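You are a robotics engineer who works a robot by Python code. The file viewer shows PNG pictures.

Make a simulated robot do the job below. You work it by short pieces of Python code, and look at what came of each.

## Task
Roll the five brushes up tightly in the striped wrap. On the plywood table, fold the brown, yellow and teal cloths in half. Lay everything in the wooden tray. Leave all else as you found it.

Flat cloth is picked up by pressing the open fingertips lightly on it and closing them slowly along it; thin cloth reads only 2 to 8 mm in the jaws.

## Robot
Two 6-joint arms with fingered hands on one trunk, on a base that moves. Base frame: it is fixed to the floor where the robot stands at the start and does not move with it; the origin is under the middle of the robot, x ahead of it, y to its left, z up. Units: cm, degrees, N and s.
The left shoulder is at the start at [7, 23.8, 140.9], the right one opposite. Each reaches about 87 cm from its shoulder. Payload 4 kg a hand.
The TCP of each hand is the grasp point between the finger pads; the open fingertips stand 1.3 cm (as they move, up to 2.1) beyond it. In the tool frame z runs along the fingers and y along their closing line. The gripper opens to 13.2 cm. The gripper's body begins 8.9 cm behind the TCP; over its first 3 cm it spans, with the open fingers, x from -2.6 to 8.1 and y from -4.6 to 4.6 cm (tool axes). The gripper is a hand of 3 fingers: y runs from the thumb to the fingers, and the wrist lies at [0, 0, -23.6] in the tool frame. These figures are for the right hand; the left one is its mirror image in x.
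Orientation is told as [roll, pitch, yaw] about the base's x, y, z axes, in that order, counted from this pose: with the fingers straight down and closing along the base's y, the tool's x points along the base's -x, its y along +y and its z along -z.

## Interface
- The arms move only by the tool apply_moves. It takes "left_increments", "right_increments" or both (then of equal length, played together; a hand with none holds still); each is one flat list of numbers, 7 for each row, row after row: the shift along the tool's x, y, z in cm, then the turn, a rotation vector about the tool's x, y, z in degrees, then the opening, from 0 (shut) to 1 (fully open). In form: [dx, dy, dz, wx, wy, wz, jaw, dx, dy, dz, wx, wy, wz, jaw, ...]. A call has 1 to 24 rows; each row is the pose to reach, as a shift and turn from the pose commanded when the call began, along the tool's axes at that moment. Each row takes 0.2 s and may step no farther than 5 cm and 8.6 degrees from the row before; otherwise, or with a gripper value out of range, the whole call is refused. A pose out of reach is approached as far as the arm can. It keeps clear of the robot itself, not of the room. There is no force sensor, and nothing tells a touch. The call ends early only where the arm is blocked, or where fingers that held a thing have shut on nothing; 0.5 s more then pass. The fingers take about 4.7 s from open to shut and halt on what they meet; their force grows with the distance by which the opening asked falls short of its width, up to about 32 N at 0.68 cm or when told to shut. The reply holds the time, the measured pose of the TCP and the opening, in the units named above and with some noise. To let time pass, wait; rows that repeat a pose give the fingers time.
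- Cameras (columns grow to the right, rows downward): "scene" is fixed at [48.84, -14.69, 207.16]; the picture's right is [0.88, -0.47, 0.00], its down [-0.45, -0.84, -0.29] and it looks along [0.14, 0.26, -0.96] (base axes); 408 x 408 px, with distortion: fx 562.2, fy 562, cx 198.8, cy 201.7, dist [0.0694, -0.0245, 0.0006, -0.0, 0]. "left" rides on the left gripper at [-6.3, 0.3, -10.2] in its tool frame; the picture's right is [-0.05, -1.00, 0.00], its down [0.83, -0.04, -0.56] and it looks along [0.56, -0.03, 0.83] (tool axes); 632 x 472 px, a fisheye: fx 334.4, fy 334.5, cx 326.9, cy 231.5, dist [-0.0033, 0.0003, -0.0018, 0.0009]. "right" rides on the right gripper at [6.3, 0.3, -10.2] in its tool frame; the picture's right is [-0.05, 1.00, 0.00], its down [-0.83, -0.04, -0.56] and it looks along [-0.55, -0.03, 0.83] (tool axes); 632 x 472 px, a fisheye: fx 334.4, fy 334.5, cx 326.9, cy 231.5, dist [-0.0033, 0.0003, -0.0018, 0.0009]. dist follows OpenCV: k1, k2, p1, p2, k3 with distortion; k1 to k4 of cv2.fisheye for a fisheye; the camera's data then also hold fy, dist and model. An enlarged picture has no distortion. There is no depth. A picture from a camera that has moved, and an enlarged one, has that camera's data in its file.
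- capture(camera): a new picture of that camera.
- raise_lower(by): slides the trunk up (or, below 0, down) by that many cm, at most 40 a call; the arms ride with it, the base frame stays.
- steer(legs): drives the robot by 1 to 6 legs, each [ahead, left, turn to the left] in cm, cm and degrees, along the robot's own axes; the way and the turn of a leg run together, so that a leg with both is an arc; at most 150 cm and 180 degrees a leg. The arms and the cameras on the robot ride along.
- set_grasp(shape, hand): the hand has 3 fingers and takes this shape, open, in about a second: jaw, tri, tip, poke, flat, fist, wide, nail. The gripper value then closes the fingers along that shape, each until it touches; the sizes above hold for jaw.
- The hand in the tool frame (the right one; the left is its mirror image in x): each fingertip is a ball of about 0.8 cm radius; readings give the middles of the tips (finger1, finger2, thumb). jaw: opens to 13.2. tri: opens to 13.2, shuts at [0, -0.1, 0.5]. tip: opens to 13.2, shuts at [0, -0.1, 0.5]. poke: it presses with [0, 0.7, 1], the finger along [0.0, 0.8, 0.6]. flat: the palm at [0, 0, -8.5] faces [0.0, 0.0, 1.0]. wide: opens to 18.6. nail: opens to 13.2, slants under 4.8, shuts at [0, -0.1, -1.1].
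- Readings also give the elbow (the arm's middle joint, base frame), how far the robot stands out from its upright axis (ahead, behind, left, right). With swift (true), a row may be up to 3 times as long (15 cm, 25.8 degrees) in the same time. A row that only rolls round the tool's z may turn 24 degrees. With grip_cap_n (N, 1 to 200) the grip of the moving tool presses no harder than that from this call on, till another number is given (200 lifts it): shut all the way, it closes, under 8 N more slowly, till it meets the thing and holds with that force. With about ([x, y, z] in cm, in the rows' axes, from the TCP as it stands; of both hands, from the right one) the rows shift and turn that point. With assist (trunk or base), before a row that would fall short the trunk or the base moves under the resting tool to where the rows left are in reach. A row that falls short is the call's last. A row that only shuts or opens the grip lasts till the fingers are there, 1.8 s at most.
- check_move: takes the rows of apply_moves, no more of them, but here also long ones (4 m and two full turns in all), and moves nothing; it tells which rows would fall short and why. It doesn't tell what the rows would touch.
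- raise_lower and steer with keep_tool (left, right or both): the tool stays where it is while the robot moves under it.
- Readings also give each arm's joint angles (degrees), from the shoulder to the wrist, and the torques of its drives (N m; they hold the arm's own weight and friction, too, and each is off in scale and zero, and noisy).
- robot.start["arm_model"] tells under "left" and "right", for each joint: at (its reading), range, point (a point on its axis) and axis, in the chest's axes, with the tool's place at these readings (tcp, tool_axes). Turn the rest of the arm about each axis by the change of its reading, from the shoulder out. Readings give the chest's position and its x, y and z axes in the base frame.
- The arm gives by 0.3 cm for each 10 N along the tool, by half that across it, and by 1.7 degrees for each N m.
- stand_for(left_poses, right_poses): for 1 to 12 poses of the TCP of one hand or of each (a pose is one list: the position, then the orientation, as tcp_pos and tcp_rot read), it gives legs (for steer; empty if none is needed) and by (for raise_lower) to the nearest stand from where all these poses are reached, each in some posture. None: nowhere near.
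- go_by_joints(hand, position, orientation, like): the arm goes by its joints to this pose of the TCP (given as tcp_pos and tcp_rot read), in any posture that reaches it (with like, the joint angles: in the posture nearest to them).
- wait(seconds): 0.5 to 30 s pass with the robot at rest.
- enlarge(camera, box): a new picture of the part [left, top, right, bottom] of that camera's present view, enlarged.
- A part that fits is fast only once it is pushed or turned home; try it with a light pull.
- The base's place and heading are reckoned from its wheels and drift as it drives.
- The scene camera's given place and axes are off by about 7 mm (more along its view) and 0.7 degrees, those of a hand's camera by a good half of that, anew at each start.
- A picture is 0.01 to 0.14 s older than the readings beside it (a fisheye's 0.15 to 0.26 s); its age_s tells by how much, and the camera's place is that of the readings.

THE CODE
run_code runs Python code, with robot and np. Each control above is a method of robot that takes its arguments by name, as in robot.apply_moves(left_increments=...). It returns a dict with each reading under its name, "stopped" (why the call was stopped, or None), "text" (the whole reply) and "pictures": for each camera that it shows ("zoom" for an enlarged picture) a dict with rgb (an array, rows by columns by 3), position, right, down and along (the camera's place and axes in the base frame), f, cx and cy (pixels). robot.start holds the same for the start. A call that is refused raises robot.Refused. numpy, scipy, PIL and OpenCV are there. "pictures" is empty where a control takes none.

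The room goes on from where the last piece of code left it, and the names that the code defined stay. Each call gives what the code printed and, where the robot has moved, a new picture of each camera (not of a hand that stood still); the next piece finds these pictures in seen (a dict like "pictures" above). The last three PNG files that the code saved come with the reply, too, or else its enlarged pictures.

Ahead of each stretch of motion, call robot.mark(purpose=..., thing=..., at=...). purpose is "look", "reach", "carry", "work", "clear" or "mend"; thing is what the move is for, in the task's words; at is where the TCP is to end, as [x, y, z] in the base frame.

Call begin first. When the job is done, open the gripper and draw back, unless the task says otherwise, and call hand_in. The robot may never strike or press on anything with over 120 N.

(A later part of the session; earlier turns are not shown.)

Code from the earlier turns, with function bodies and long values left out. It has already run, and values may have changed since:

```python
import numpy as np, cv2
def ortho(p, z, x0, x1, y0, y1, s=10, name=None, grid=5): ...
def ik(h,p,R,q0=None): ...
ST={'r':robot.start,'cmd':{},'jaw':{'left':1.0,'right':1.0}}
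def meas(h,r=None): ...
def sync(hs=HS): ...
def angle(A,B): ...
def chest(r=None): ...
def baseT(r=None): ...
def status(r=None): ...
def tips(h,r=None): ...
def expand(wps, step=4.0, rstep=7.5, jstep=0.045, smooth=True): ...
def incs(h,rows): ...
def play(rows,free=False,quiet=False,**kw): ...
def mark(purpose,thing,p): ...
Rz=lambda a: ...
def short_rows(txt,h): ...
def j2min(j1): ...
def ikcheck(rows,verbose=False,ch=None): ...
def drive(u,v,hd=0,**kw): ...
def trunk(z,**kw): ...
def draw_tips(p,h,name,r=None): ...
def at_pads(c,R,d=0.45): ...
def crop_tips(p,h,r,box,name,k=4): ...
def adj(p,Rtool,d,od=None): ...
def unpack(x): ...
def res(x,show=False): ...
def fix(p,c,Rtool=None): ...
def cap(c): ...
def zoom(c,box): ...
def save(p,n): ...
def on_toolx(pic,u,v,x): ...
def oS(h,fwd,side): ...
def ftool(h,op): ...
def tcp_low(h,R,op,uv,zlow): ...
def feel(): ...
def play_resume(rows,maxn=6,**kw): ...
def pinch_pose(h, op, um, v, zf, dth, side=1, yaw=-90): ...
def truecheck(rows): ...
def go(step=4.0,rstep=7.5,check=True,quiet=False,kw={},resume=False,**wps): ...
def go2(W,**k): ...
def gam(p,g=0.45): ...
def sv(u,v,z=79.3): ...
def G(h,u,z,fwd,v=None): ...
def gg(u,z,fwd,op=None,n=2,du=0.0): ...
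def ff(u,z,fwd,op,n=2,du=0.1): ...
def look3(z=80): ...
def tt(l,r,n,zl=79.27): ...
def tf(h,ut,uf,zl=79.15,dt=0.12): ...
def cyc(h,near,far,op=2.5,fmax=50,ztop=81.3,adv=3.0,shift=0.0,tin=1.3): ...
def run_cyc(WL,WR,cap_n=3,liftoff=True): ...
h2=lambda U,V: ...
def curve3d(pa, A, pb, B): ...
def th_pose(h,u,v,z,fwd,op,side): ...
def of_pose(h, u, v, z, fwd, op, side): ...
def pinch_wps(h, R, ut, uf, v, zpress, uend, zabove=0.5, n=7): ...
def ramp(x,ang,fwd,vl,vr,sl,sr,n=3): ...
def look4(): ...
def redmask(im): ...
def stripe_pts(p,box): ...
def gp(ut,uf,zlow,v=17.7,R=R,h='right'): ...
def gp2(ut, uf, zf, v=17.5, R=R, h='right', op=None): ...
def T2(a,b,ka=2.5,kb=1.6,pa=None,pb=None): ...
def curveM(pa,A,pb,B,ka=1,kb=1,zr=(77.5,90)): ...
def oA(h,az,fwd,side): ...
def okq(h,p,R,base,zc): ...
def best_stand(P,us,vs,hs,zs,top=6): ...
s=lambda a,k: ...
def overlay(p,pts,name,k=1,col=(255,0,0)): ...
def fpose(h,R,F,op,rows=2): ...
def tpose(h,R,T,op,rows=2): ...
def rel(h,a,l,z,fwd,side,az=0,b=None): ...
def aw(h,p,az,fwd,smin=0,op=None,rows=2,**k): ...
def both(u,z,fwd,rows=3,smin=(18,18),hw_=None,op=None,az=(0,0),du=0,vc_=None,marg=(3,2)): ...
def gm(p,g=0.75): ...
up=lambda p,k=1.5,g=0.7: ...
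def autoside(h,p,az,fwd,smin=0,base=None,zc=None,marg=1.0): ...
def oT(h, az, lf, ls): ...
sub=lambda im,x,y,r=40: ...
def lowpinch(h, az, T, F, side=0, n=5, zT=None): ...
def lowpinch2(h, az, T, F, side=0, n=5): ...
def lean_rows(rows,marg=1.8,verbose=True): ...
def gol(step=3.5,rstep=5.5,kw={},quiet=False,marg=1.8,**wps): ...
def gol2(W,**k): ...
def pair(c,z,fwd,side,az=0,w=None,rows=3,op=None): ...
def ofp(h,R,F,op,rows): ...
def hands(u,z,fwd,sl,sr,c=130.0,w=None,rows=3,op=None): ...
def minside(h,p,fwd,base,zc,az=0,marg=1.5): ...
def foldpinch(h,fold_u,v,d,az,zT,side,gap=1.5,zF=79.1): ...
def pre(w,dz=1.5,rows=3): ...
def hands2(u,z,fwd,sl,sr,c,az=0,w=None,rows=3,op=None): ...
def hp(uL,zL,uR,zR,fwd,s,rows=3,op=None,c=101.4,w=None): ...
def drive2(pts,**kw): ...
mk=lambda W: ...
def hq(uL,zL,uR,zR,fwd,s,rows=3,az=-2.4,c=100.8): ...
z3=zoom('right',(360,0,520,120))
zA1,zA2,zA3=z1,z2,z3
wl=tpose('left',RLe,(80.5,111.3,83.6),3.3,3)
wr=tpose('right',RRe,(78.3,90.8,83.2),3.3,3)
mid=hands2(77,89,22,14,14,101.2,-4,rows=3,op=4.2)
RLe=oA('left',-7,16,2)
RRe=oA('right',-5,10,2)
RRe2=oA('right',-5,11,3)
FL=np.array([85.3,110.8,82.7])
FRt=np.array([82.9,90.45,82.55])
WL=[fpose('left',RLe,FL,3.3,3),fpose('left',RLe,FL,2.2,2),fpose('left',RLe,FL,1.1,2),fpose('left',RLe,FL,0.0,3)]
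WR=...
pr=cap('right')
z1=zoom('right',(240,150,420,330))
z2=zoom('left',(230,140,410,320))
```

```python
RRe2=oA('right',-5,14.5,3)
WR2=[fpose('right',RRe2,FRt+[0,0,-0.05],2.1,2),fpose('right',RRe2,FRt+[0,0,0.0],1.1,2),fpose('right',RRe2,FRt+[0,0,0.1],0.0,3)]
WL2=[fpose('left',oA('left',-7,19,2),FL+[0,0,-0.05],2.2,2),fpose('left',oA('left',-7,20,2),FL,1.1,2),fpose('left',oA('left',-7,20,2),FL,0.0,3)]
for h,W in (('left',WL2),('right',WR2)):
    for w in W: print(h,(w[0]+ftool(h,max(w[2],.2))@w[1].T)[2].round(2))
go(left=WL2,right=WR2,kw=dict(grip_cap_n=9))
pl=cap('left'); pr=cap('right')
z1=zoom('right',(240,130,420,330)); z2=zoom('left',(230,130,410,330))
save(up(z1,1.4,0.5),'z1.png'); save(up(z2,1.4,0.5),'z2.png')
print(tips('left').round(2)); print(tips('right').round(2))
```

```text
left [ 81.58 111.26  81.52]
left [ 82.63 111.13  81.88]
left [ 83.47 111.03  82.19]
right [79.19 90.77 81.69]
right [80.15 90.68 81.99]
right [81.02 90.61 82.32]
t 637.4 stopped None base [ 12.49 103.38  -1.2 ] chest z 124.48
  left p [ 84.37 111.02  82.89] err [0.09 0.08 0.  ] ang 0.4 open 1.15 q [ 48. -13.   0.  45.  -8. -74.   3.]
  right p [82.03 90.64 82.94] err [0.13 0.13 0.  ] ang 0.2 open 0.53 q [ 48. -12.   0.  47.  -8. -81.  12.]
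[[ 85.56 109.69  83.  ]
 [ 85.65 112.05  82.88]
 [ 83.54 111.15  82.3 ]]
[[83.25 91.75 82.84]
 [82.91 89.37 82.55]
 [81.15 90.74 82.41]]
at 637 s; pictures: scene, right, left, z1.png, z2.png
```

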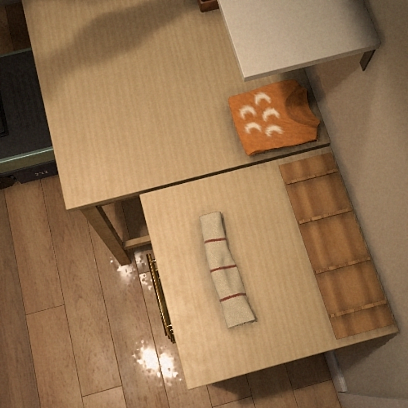

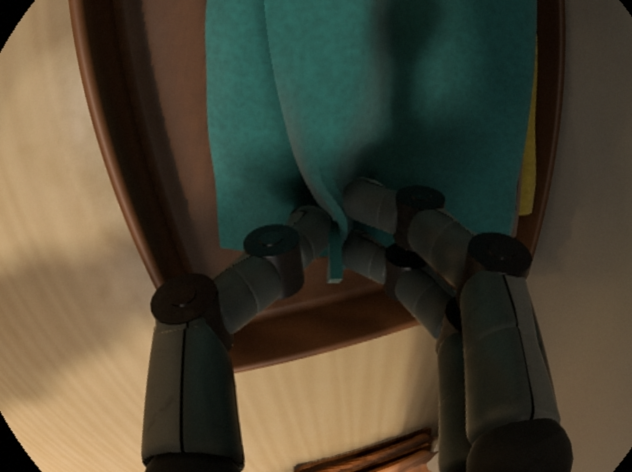

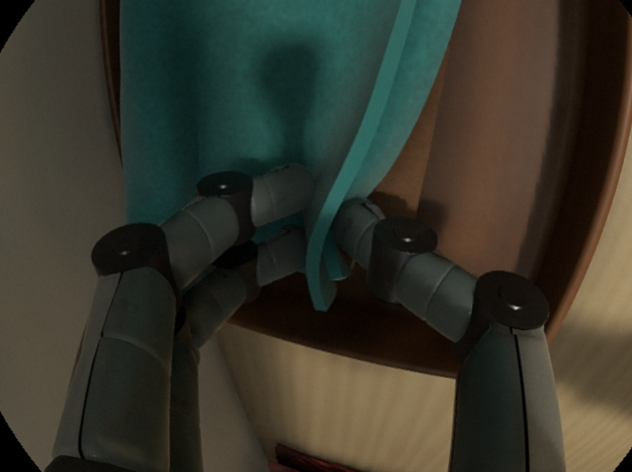

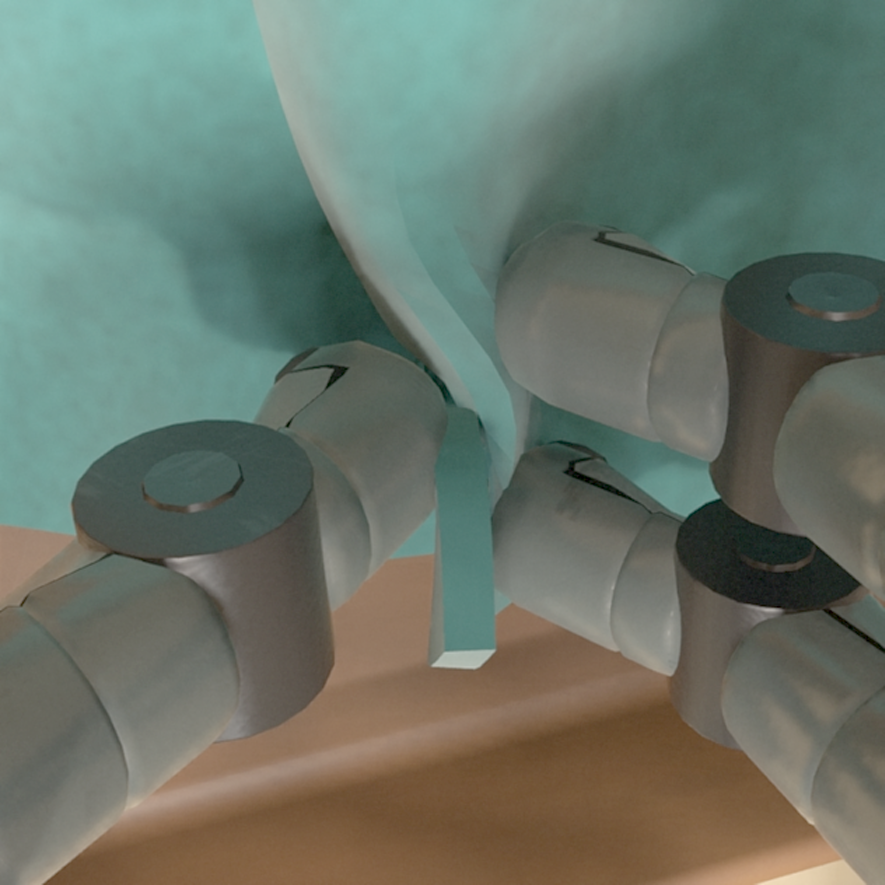

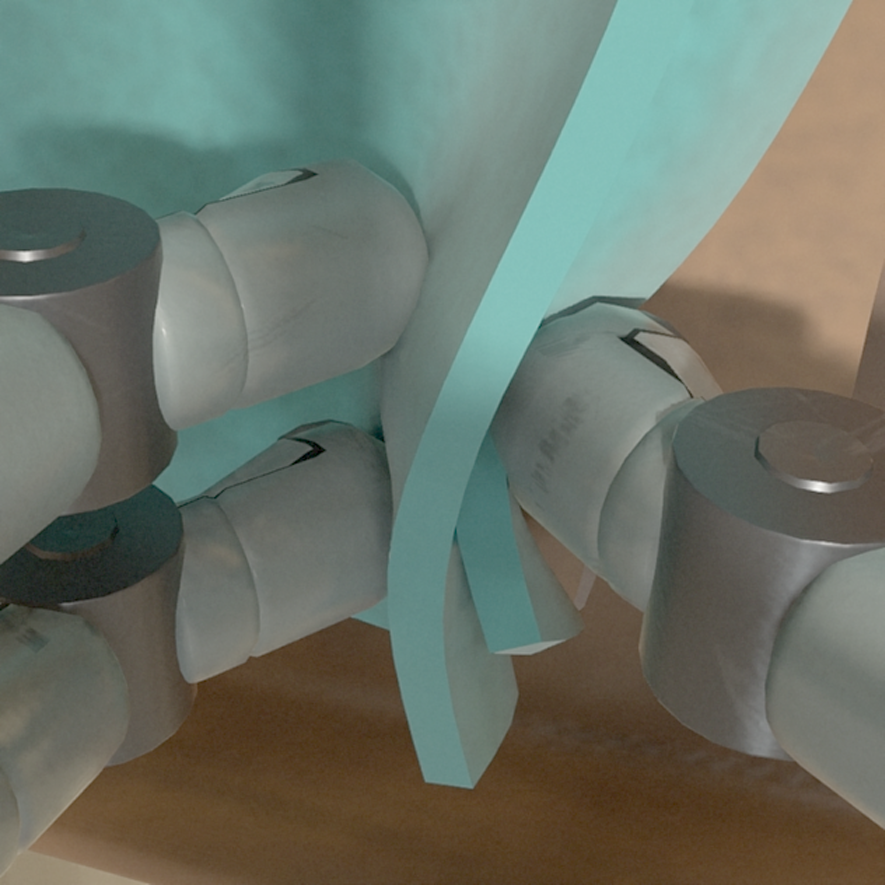

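```python
WL=[((82.8,111.0,83.4),oA('left',-6,21,3),None,3),((81.0,111.0,83.4),oA('left',-6,23,5),None,3)]
WR=[((79.7,90.6,83.6),oA('right',-5,17,6),None,3),((77.1,90.7,83.6),oA('right',-5,19,9),None,3)]
gol(left=WL,right=WR)
pl=cap('left'); pr=cap('right')
save(up(pl,1.5,0.55),'l.png'); save(up(pr,1.5,0.55),'r.png')
im1=ortho(pl,82,70,99,80,124,s=15); im2=ortho(pr,82,70,99,80,124,s=15)
save(gm(np.hstack([im1,im2]),0.55),'o.png')
print(tips('left').round(2)); print(tips('right').round(2))
```

```text
left extra lean [0. 0. 0. 0. 2. 3.]
right extra lean [0. 0. 0. 0. 0. 2.]
t 639.2 stopped None base [ 12.49 103.38  -1.2 ] chest z 124.48
  left p [ 81.07 111.09  83.39] err [ 0.07  0.09 -0.01] ang 0.3 open 0.67 q [ 36. -13.   0.  66.  -2. -79.   0.]
  right p [77.14 90.75 83.52] err [ 0.04  0.05 -0.08] ang 0.1 open 0.41 q [ 32. -12.   0.  75.  -2. -87.   6.]
[[ 81.98 109.65  83.48]
 [ 82.26 112.15  83.25]
 [ 80.29 111.02  82.75]]
[[78.37 91.93 83.66]
 [78.1  89.56 83.05]
 [76.45 90.93 82.85]]
at 639 s; pictures: scene, right, left, l.png, r.png, o.png
```

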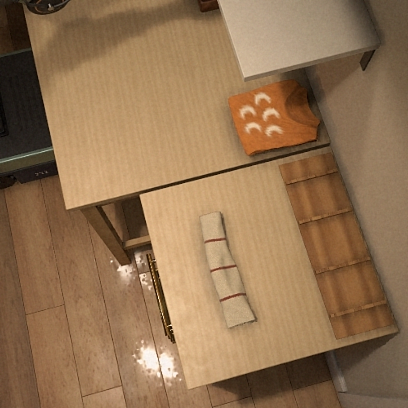

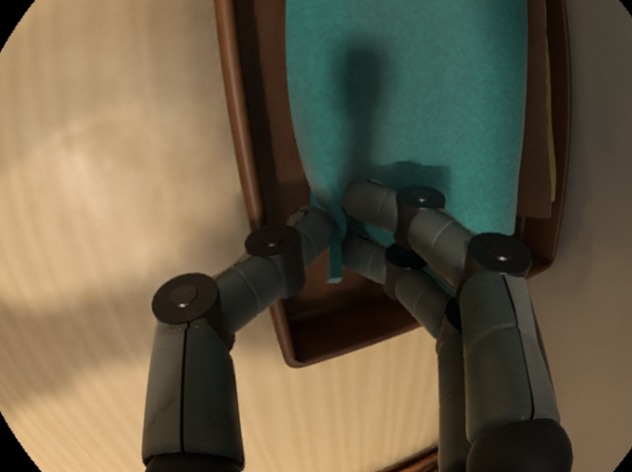

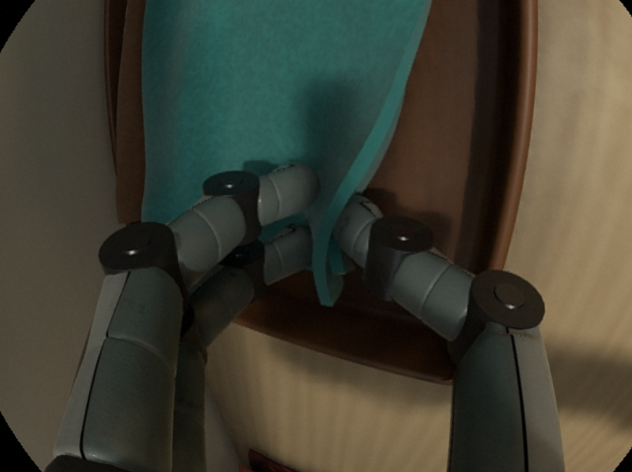

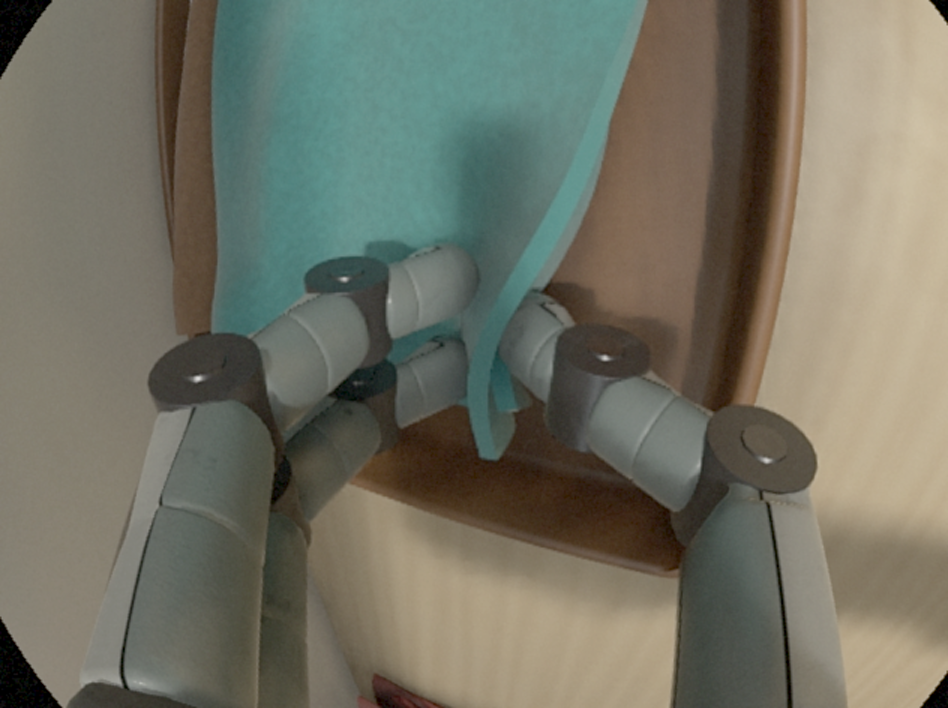

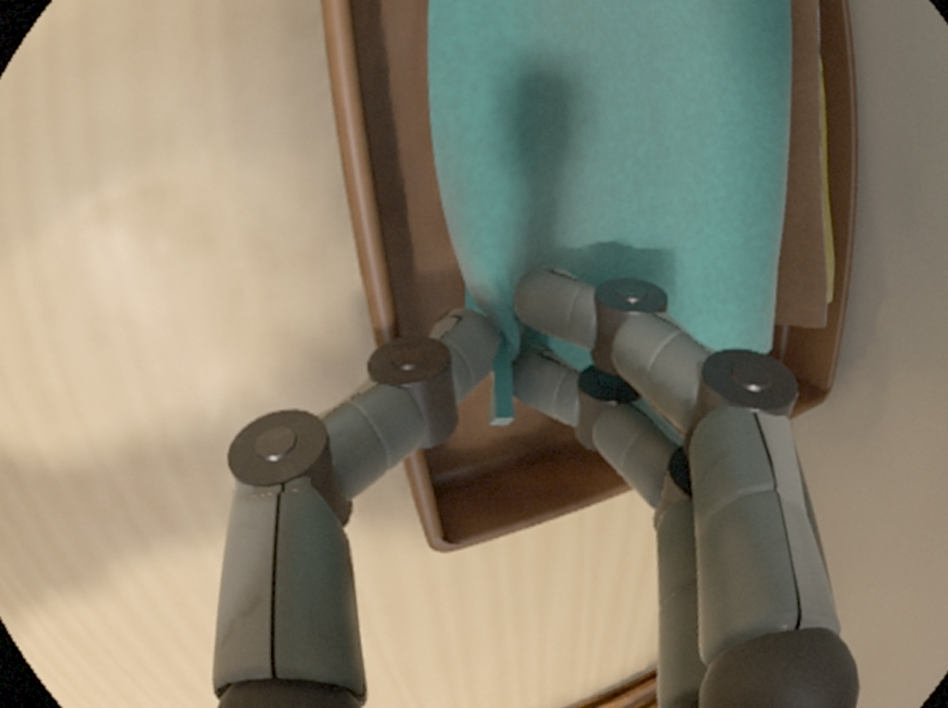

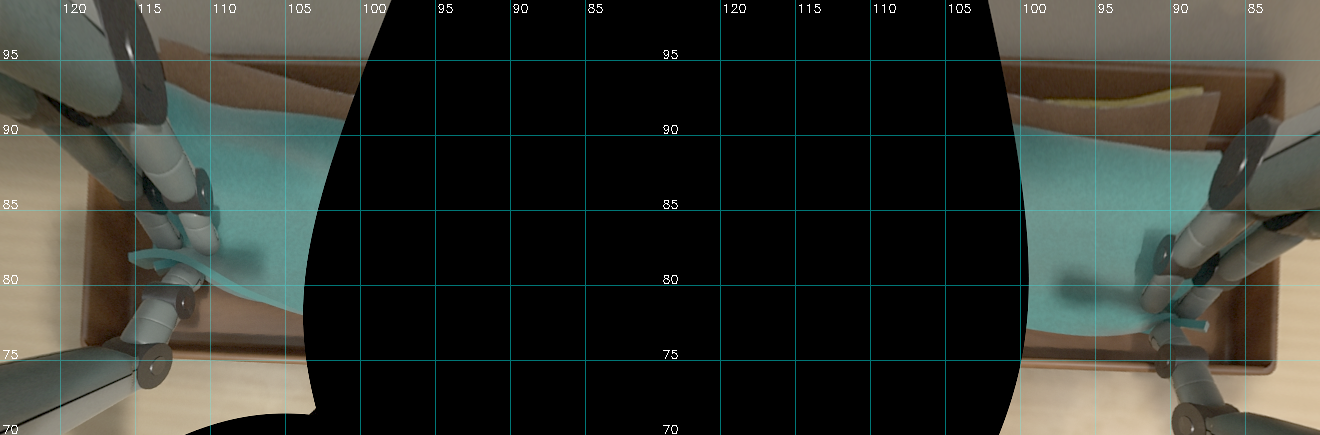

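```python
RLc=ST['cmd']['left'][1]; RRc=ST['cmd']['right'][1]
tl=tips('left')[2]; tr=tips('right')[2]
WL=[tpose('left',RLc,tl+[-1.2,0,0.0],2.0,3),tpose('left',RLc,tl+[-2.2,0,2.2],3.0,2)]
WR=[tpose('right',RRc,tr+[-0.6,0,0.35],2.0,3),tpose('right',RRc,tr+[-1.6,0,2.6],3.0,2)]
W=[hands2(73,90.5,24,22,22,101.3,-2.5,rows=3,op=5.5),hands2(69,92,24,28,27,101.7,-1.2,rows=2,op=6.5)]
mark('clear','teal cloth',W[-1][0][0])
gol(left=WL+[w[0] for w in W],right=WR+[w[1] for w in W])
pl=cap('left'); pr=cap('right')
z1=zoom('right',(300,0,520,330)); z2=zoom('left',(110,0,370,330))
save(up(z1,1.5,0.5),'z1.png'); save(up(z2,1.5,0.5),'z2.png')
im1=ortho(pl,81.3,70,99,80,124,s=15); im2=ortho(pr,81.3,70,99,80,124,s=15)
save(gm(np.hstack([im1,im2]),0.55),'o.png')
```

```text
left extra lean [0. 0. 1. 2. 4. 5. 4. 4. 3. 1.]
right extra lean [0. 0. 0. 0. 0. 1. 1. 1. 0. 0.]
t 641.8 stopped None base [ 12.49 103.38  -1.2 ] chest z 124.48
  left p [ 69.28 111.31  91.91] err [ 0.08  0.11 -0.09] ang 0.1 open 6.43 q [  19.   -7.    0.  106.   22. -100.    4.]
  right p [68.83 92.3  91.95] err [ 0.03  0.1  -0.05] ang 0.4 open 6.38 q [  20.   -8.    0.  106.   20. -101.    3.]
at 642 s; pictures: scene, right, left, z1.png, z2.png, o.png
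```

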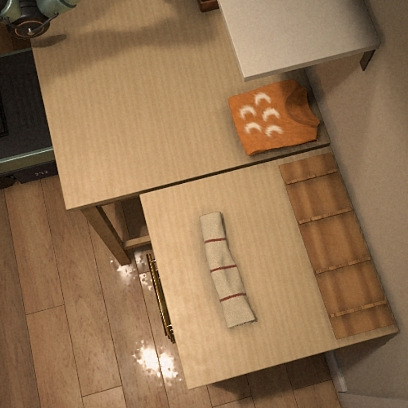

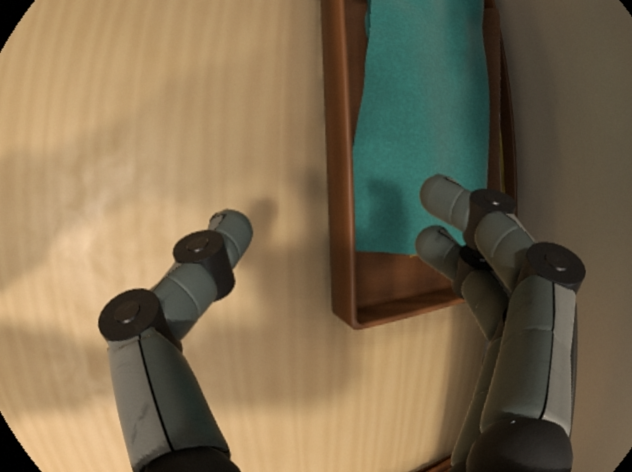

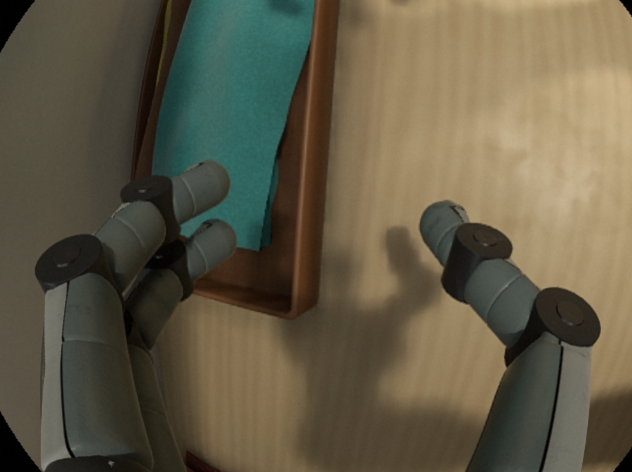

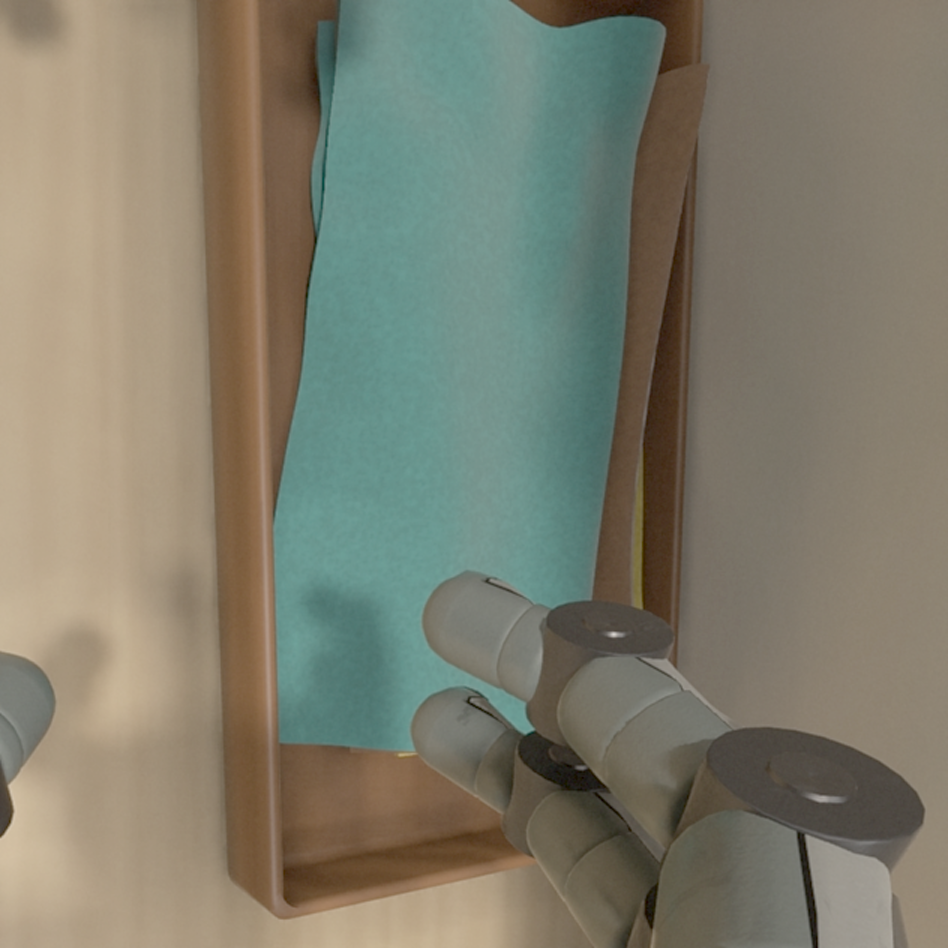

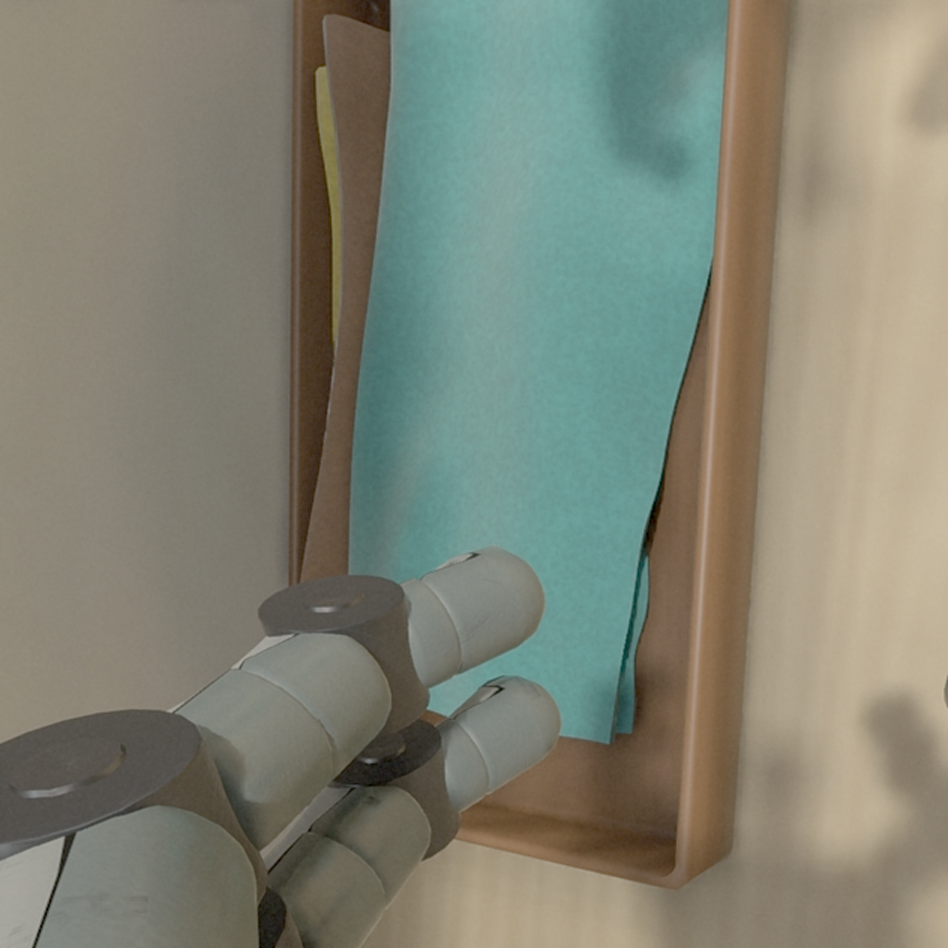

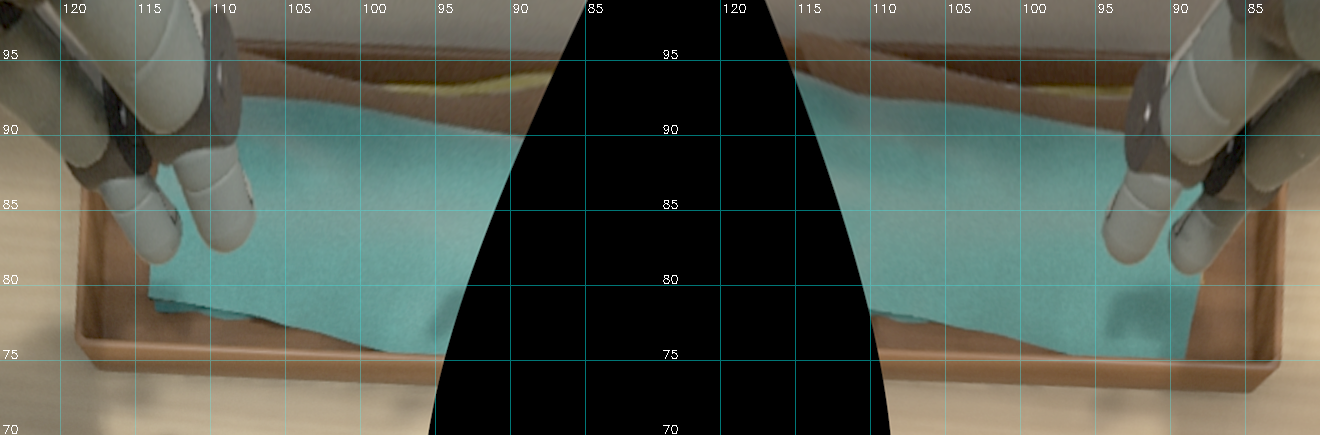

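```python
S=cap('scene')
z=zoom('scene',(170,200,290,340)); save(up(z,2.0,0.8),'z1.png')
im=ortho(z,80.0,52,70,0,36,s=25); save(gm(im,0.8),'o.png')
for bv in (27,30,33,36):
    b=(4.5,bv,0)
    print(bv,[(sd,round(float(okq('right',np.array([61.3,17.5,zz]),oS('right',f,sd),b,124.5)[0]),1)) for (zz,f,sd) in ((79.6,3,0),(79.6,3,3),(84,5,0),(90,12,0))])
for bv in (110,113,116,120):
    b=(12.5,bv,-2)
    print(bv,[round(float(okq('right',np.array(p),oA('right',-2.4,f,0),b,124.5)[0]),1) for p,f in (((69,100.6,90),15),((74.5,100.6,87.5),20),((79,100.6,85),12),((78.5,100.6,83.3),3),((80,100.6,83.3),0))])
```

```text
27 [(0, -6.1), (3, -4.8), (0, -8.1), (0, -50.8)]
30 [(0, -2.8), (3, -1.3), (0, -4.3), (0, -8.3)]
33 [(0, 0.8), (3, 2.4), (0, -0.2), (0, -3.3)]
36 [(0, 4.7), (3, 6.4), (0, 4.1), (0, 2.1)]
110 [-52.7, -50.9, -1.0, 3.5, -51.3]
113 [-50.7, -8.0, 1.7, 5.5, -50.8]
116 [-8.4, -3.9, 4.6, 7.9, -50.4]
120 [-1.0, 2.2, 8.9, 11.6, 2.8]
at 642 s; pictures: z1.png, o.png
```

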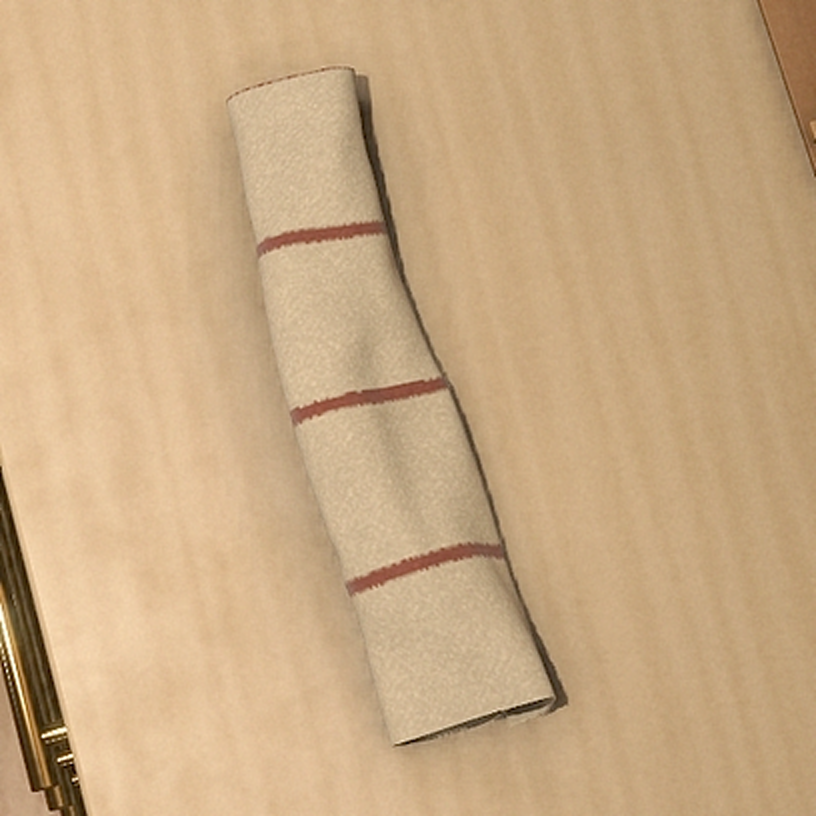

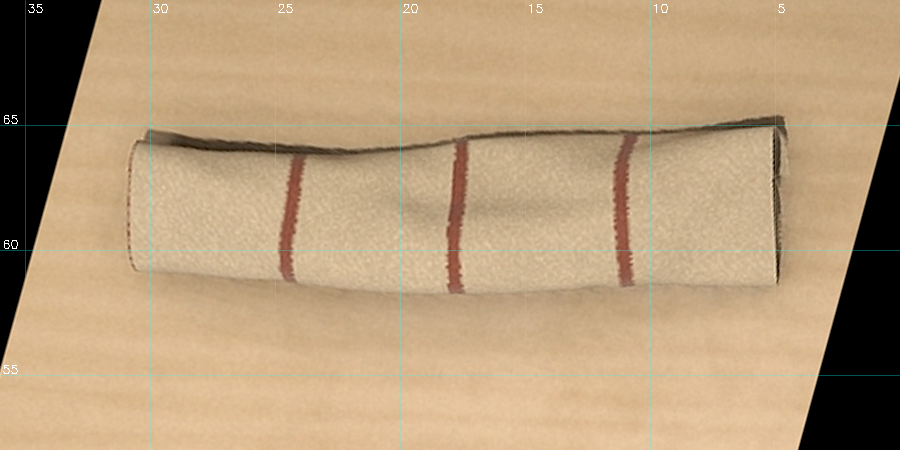

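```python
mark('reach','striped wrap',(61.6,17.6,79.6))
drive2([(3.8,70,-0.5),(3.8,36.5,0)])
pl=cap('left'); pr=cap('right')
save(up(pl,1.5,0.8),'l.png'); save(up(pr,1.5,0.8),'r.png')
```

```text
t 646.0 stopped None base [ 2.83 36.34 -1.  ] chest z 124.48
  left p [59.54 45.07 91.94] err [0. 0. 0.] ang 0.0 open 6.43 q [  19.   -7.    0.  106.   23. -100.    4.]
  right p [59.42 26.03 92.03] err [0. 0. 0.] ang 0.0 open 6.41 q [  20.   -7.    0.  106.   20. -101.    3.]
at 646 s; pictures: scene, right, left, l.png, r.png
```

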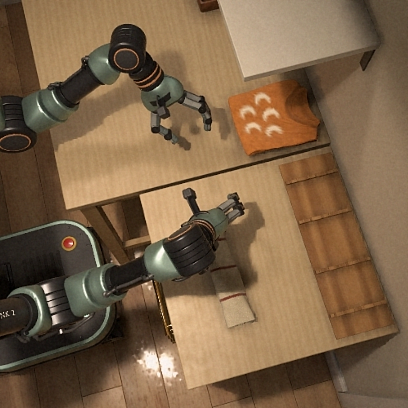

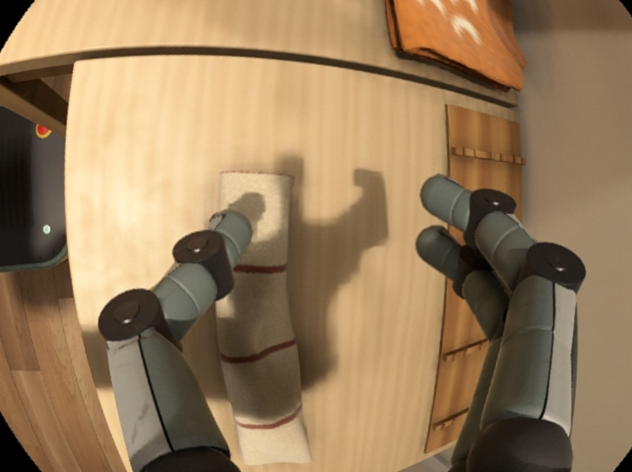

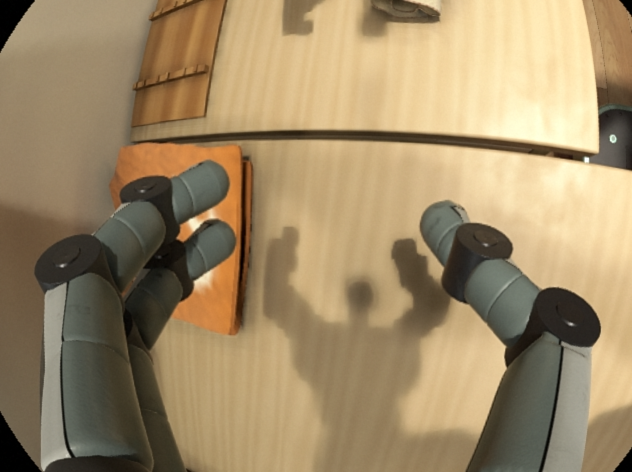

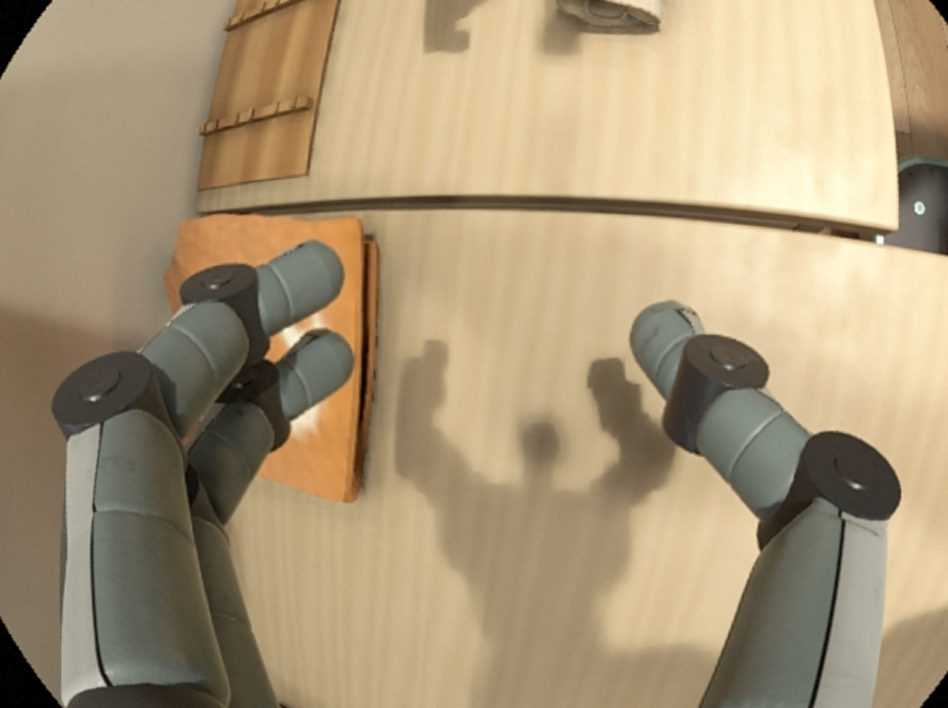

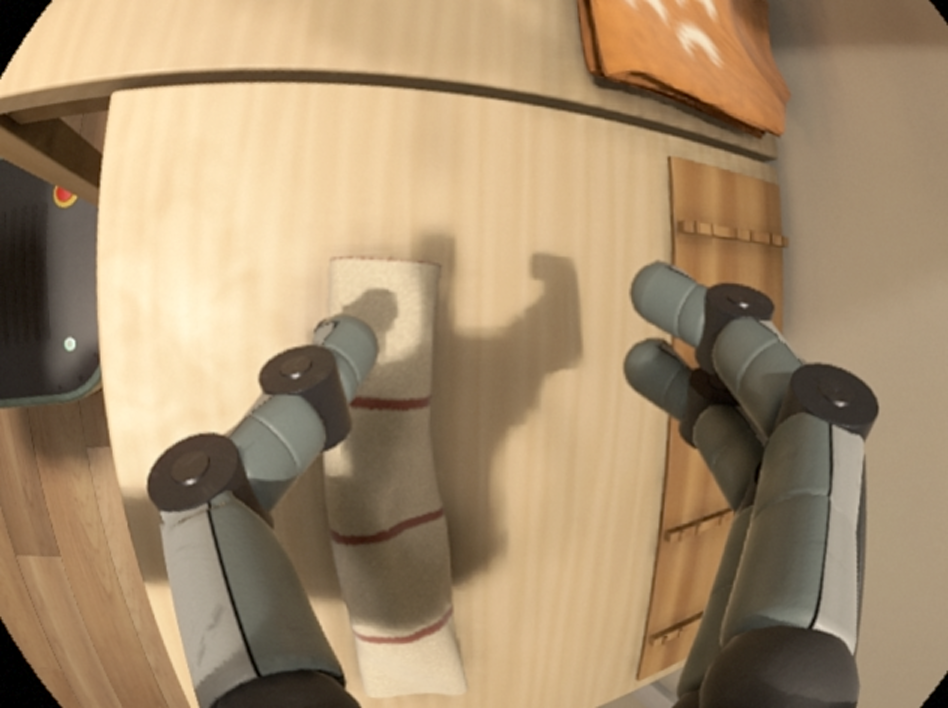

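```python
z1=zoom('left',(355,0,455,40)); save(up(z1,1.8,0.7),'z1.png')
im=ortho(pr,79.8,52,70,0,36,s=25); save(gm(im,0.8),'o.png')
print(z1['rgb'].shape)
```

```text
(632, 632, 3)
at 646 s; pictures: z1.png, o.png
```

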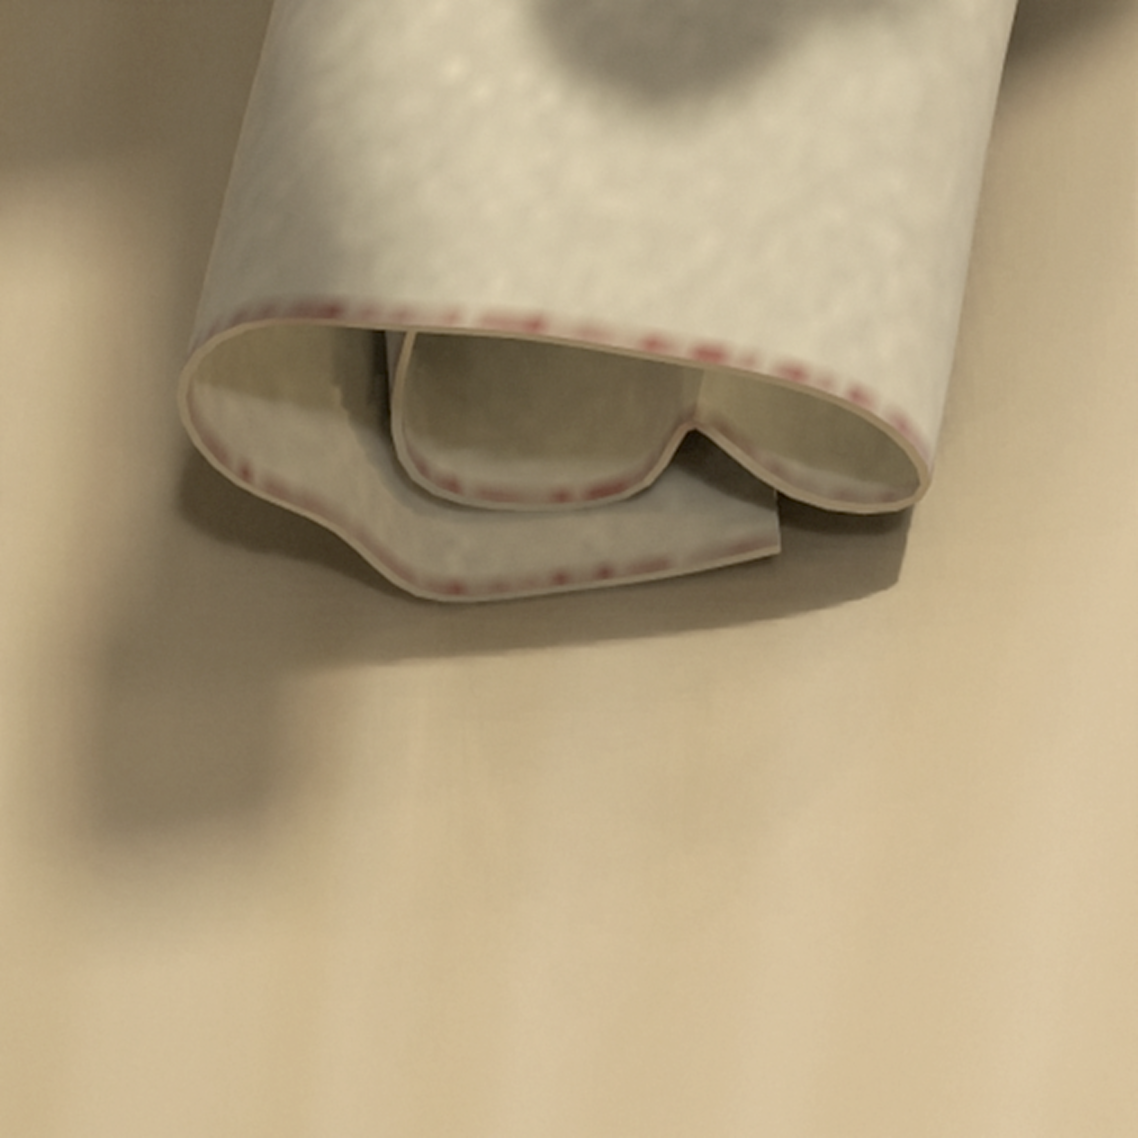

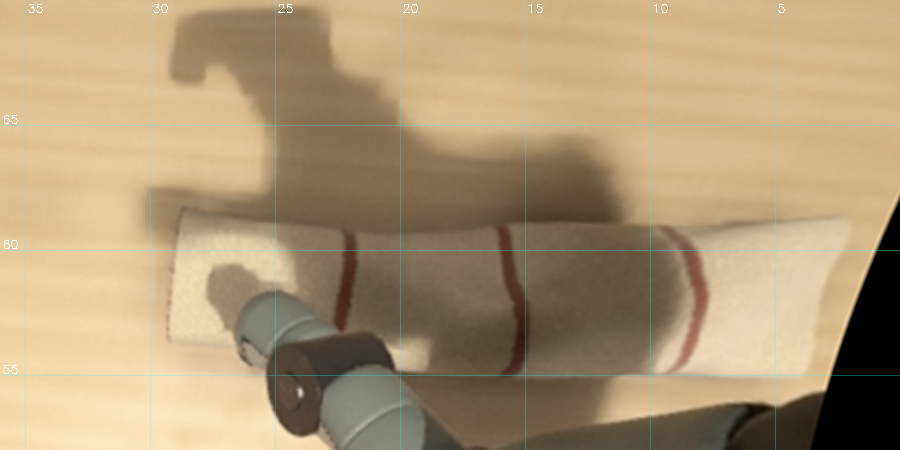

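```python
Rr=oA('right',-1,1.2,1)
Fr=np.array([62.1,15.8,79.12])
w0=fpose('right',Rr,Fr,6.7,4); print(w0[0],(w0[0]+ftool('right',6.7)@Rr.T).round(2))
W=[((58.8,20,88),oA('right',-1,12,14),6.7,3),(w0[0]+[0,0,3.8],oA('right',-1,3,3),6.7,3),w0]
for w in W: print(okq('right',np.array(w[0]),w[1],tuple(baseT()),124.5))
mark('reach','striped wrap',w0[0])
gol(right=W,kw=dict(grip_cap_n=7))
print(tips('right').round(2))
pl=cap('left'); pr=cap('right')
save(up(pr,1.6,0.8),'r.png')
z1=zoom('left',(355,0,455,40)); save(up(z1,1.5,0.7),'z1.png')
```

```text
[57.94 15.86 79.56] [[62.12 17.   79.15]
 [62.08 14.6  79.09]
 [53.69 15.94 79.09]]
(np.float64(5.810363384434465), array([  24.,   -5.,    0.,   97.,   10., -109.,    4.]), array([25., 15., 97.]))
(np.float64(5.070507161868463), array([  27.,   -5.,    0.,   86.,   -1., -110.,    1.]), array([26., 15., 97.]))
(np.float64(6.063346283149573), array([  26.,   -6.,    0.,   80.,   -4., -105.,    1.]), array([26., 15., 97.]))
t 649.2 stopped None base [ 2.83 36.3  -1.  ] chest z 124.48
  left p [59.53 44.81 92.  ] err [-0.01 -0.26  0.06] ang 0.1 open 6.43 q [  19.   -7.    0.  106.   23. -100.    4.]
  right p [58.02 15.68 79.49] err [ 0.08 -0.18 -0.07] ang 0.3 open 6.67 q [  26.   -5.    0.   81.   -3. -105.    2.]
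[[62.04 16.82 79.15]
 [62.13 14.42 79.02]
 [53.84 15.67 78.87]]
at 650 s; pictures: scene, right, r.png, z1.png
```

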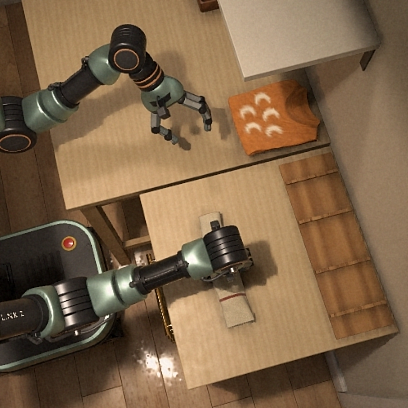

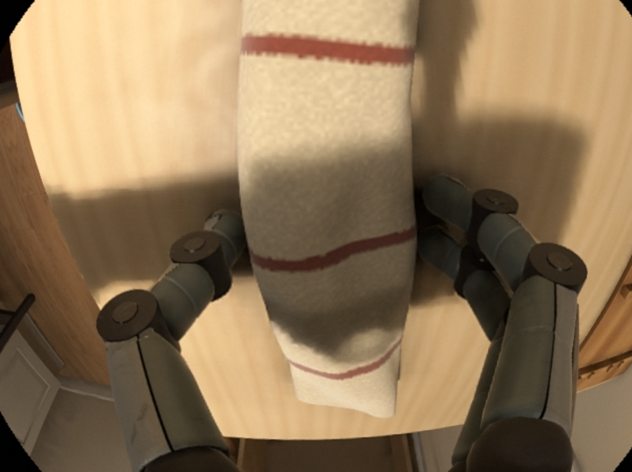

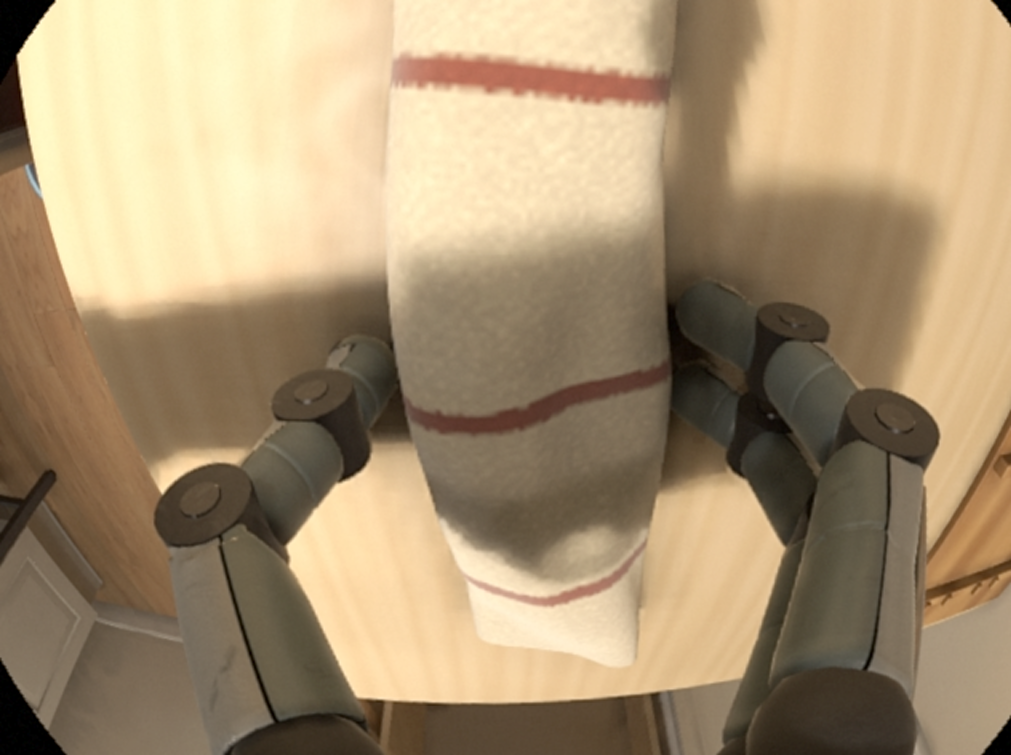

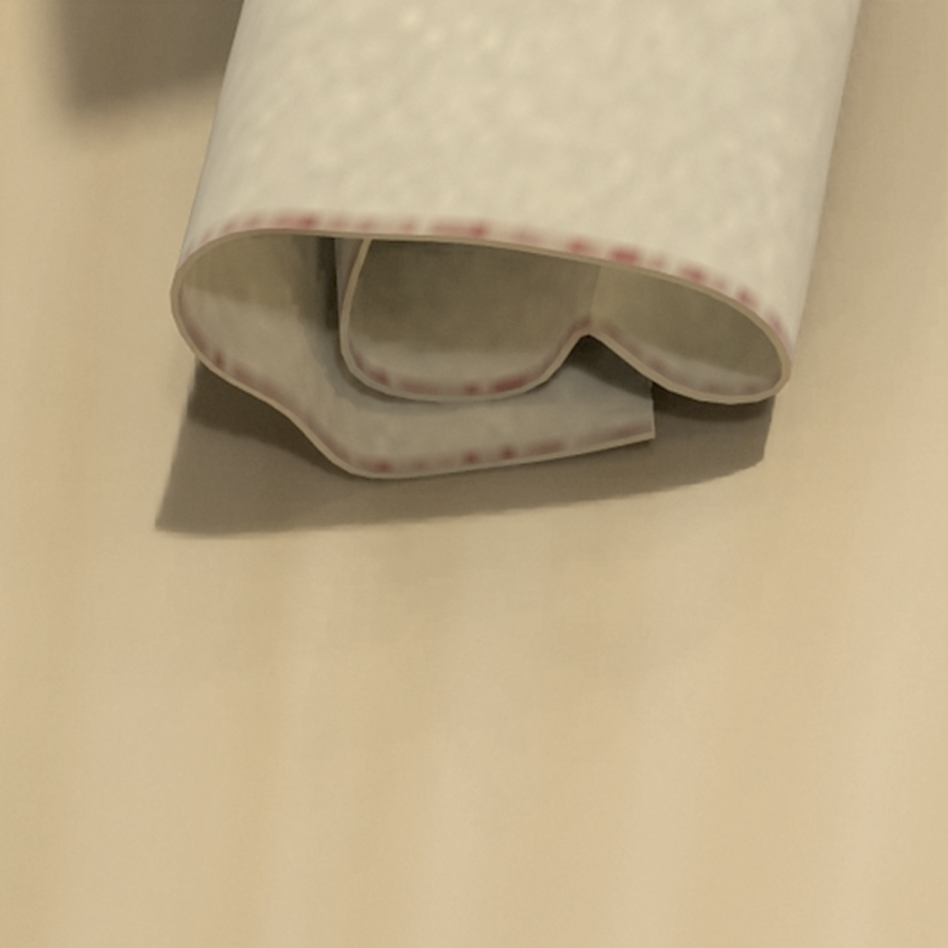

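```python
p0=ST['cmd']['right'][0]; 
W=[(p0+[0.35,0,0.03],Rr,4.6,4),(p0+[0.7,0,0.03],Rr,2.6,4),(p0+[0.9,0,0.0],Rr,1.2,3),(p0+[0.9,0,0.0],Rr,0.0,4)]
go(right=W,kw=dict(grip_cap_n=7))
print(tips('right').round(2))
pl=cap('left'); pr=cap('right')
save(up(pr,1.6,0.8),'r.png')
z1=zoom('left',(345,0,445,40)); save(up(z1,1.5,0.7),'z1.png')
z=zoom('scene',(170,200,290,340)); save(up(z,2.0,0.8),'z2.png')
```

```text
t 654.0 stopped None base [ 2.83 36.3  -1.  ] chest z 124.48
  left p [59.49 44.83 92.02] err [-0.06 -0.24  0.08] ang 0.1 open 6.43 q [  19.   -7.    0.  106.   23. -100.    4.]
  right p [58.88 15.73 79.79] err [ 0.04 -0.14  0.23] ang 0.3 open 2.88 q [  28.   -5.    0.   79.   -3. -105.    2.]
[[61.12 16.92 79.45]
 [61.05 14.49 79.28]
 [56.69 15.75 79.31]]
at 655 s; pictures: scene, right, r.png, z1.png, z2.png
```

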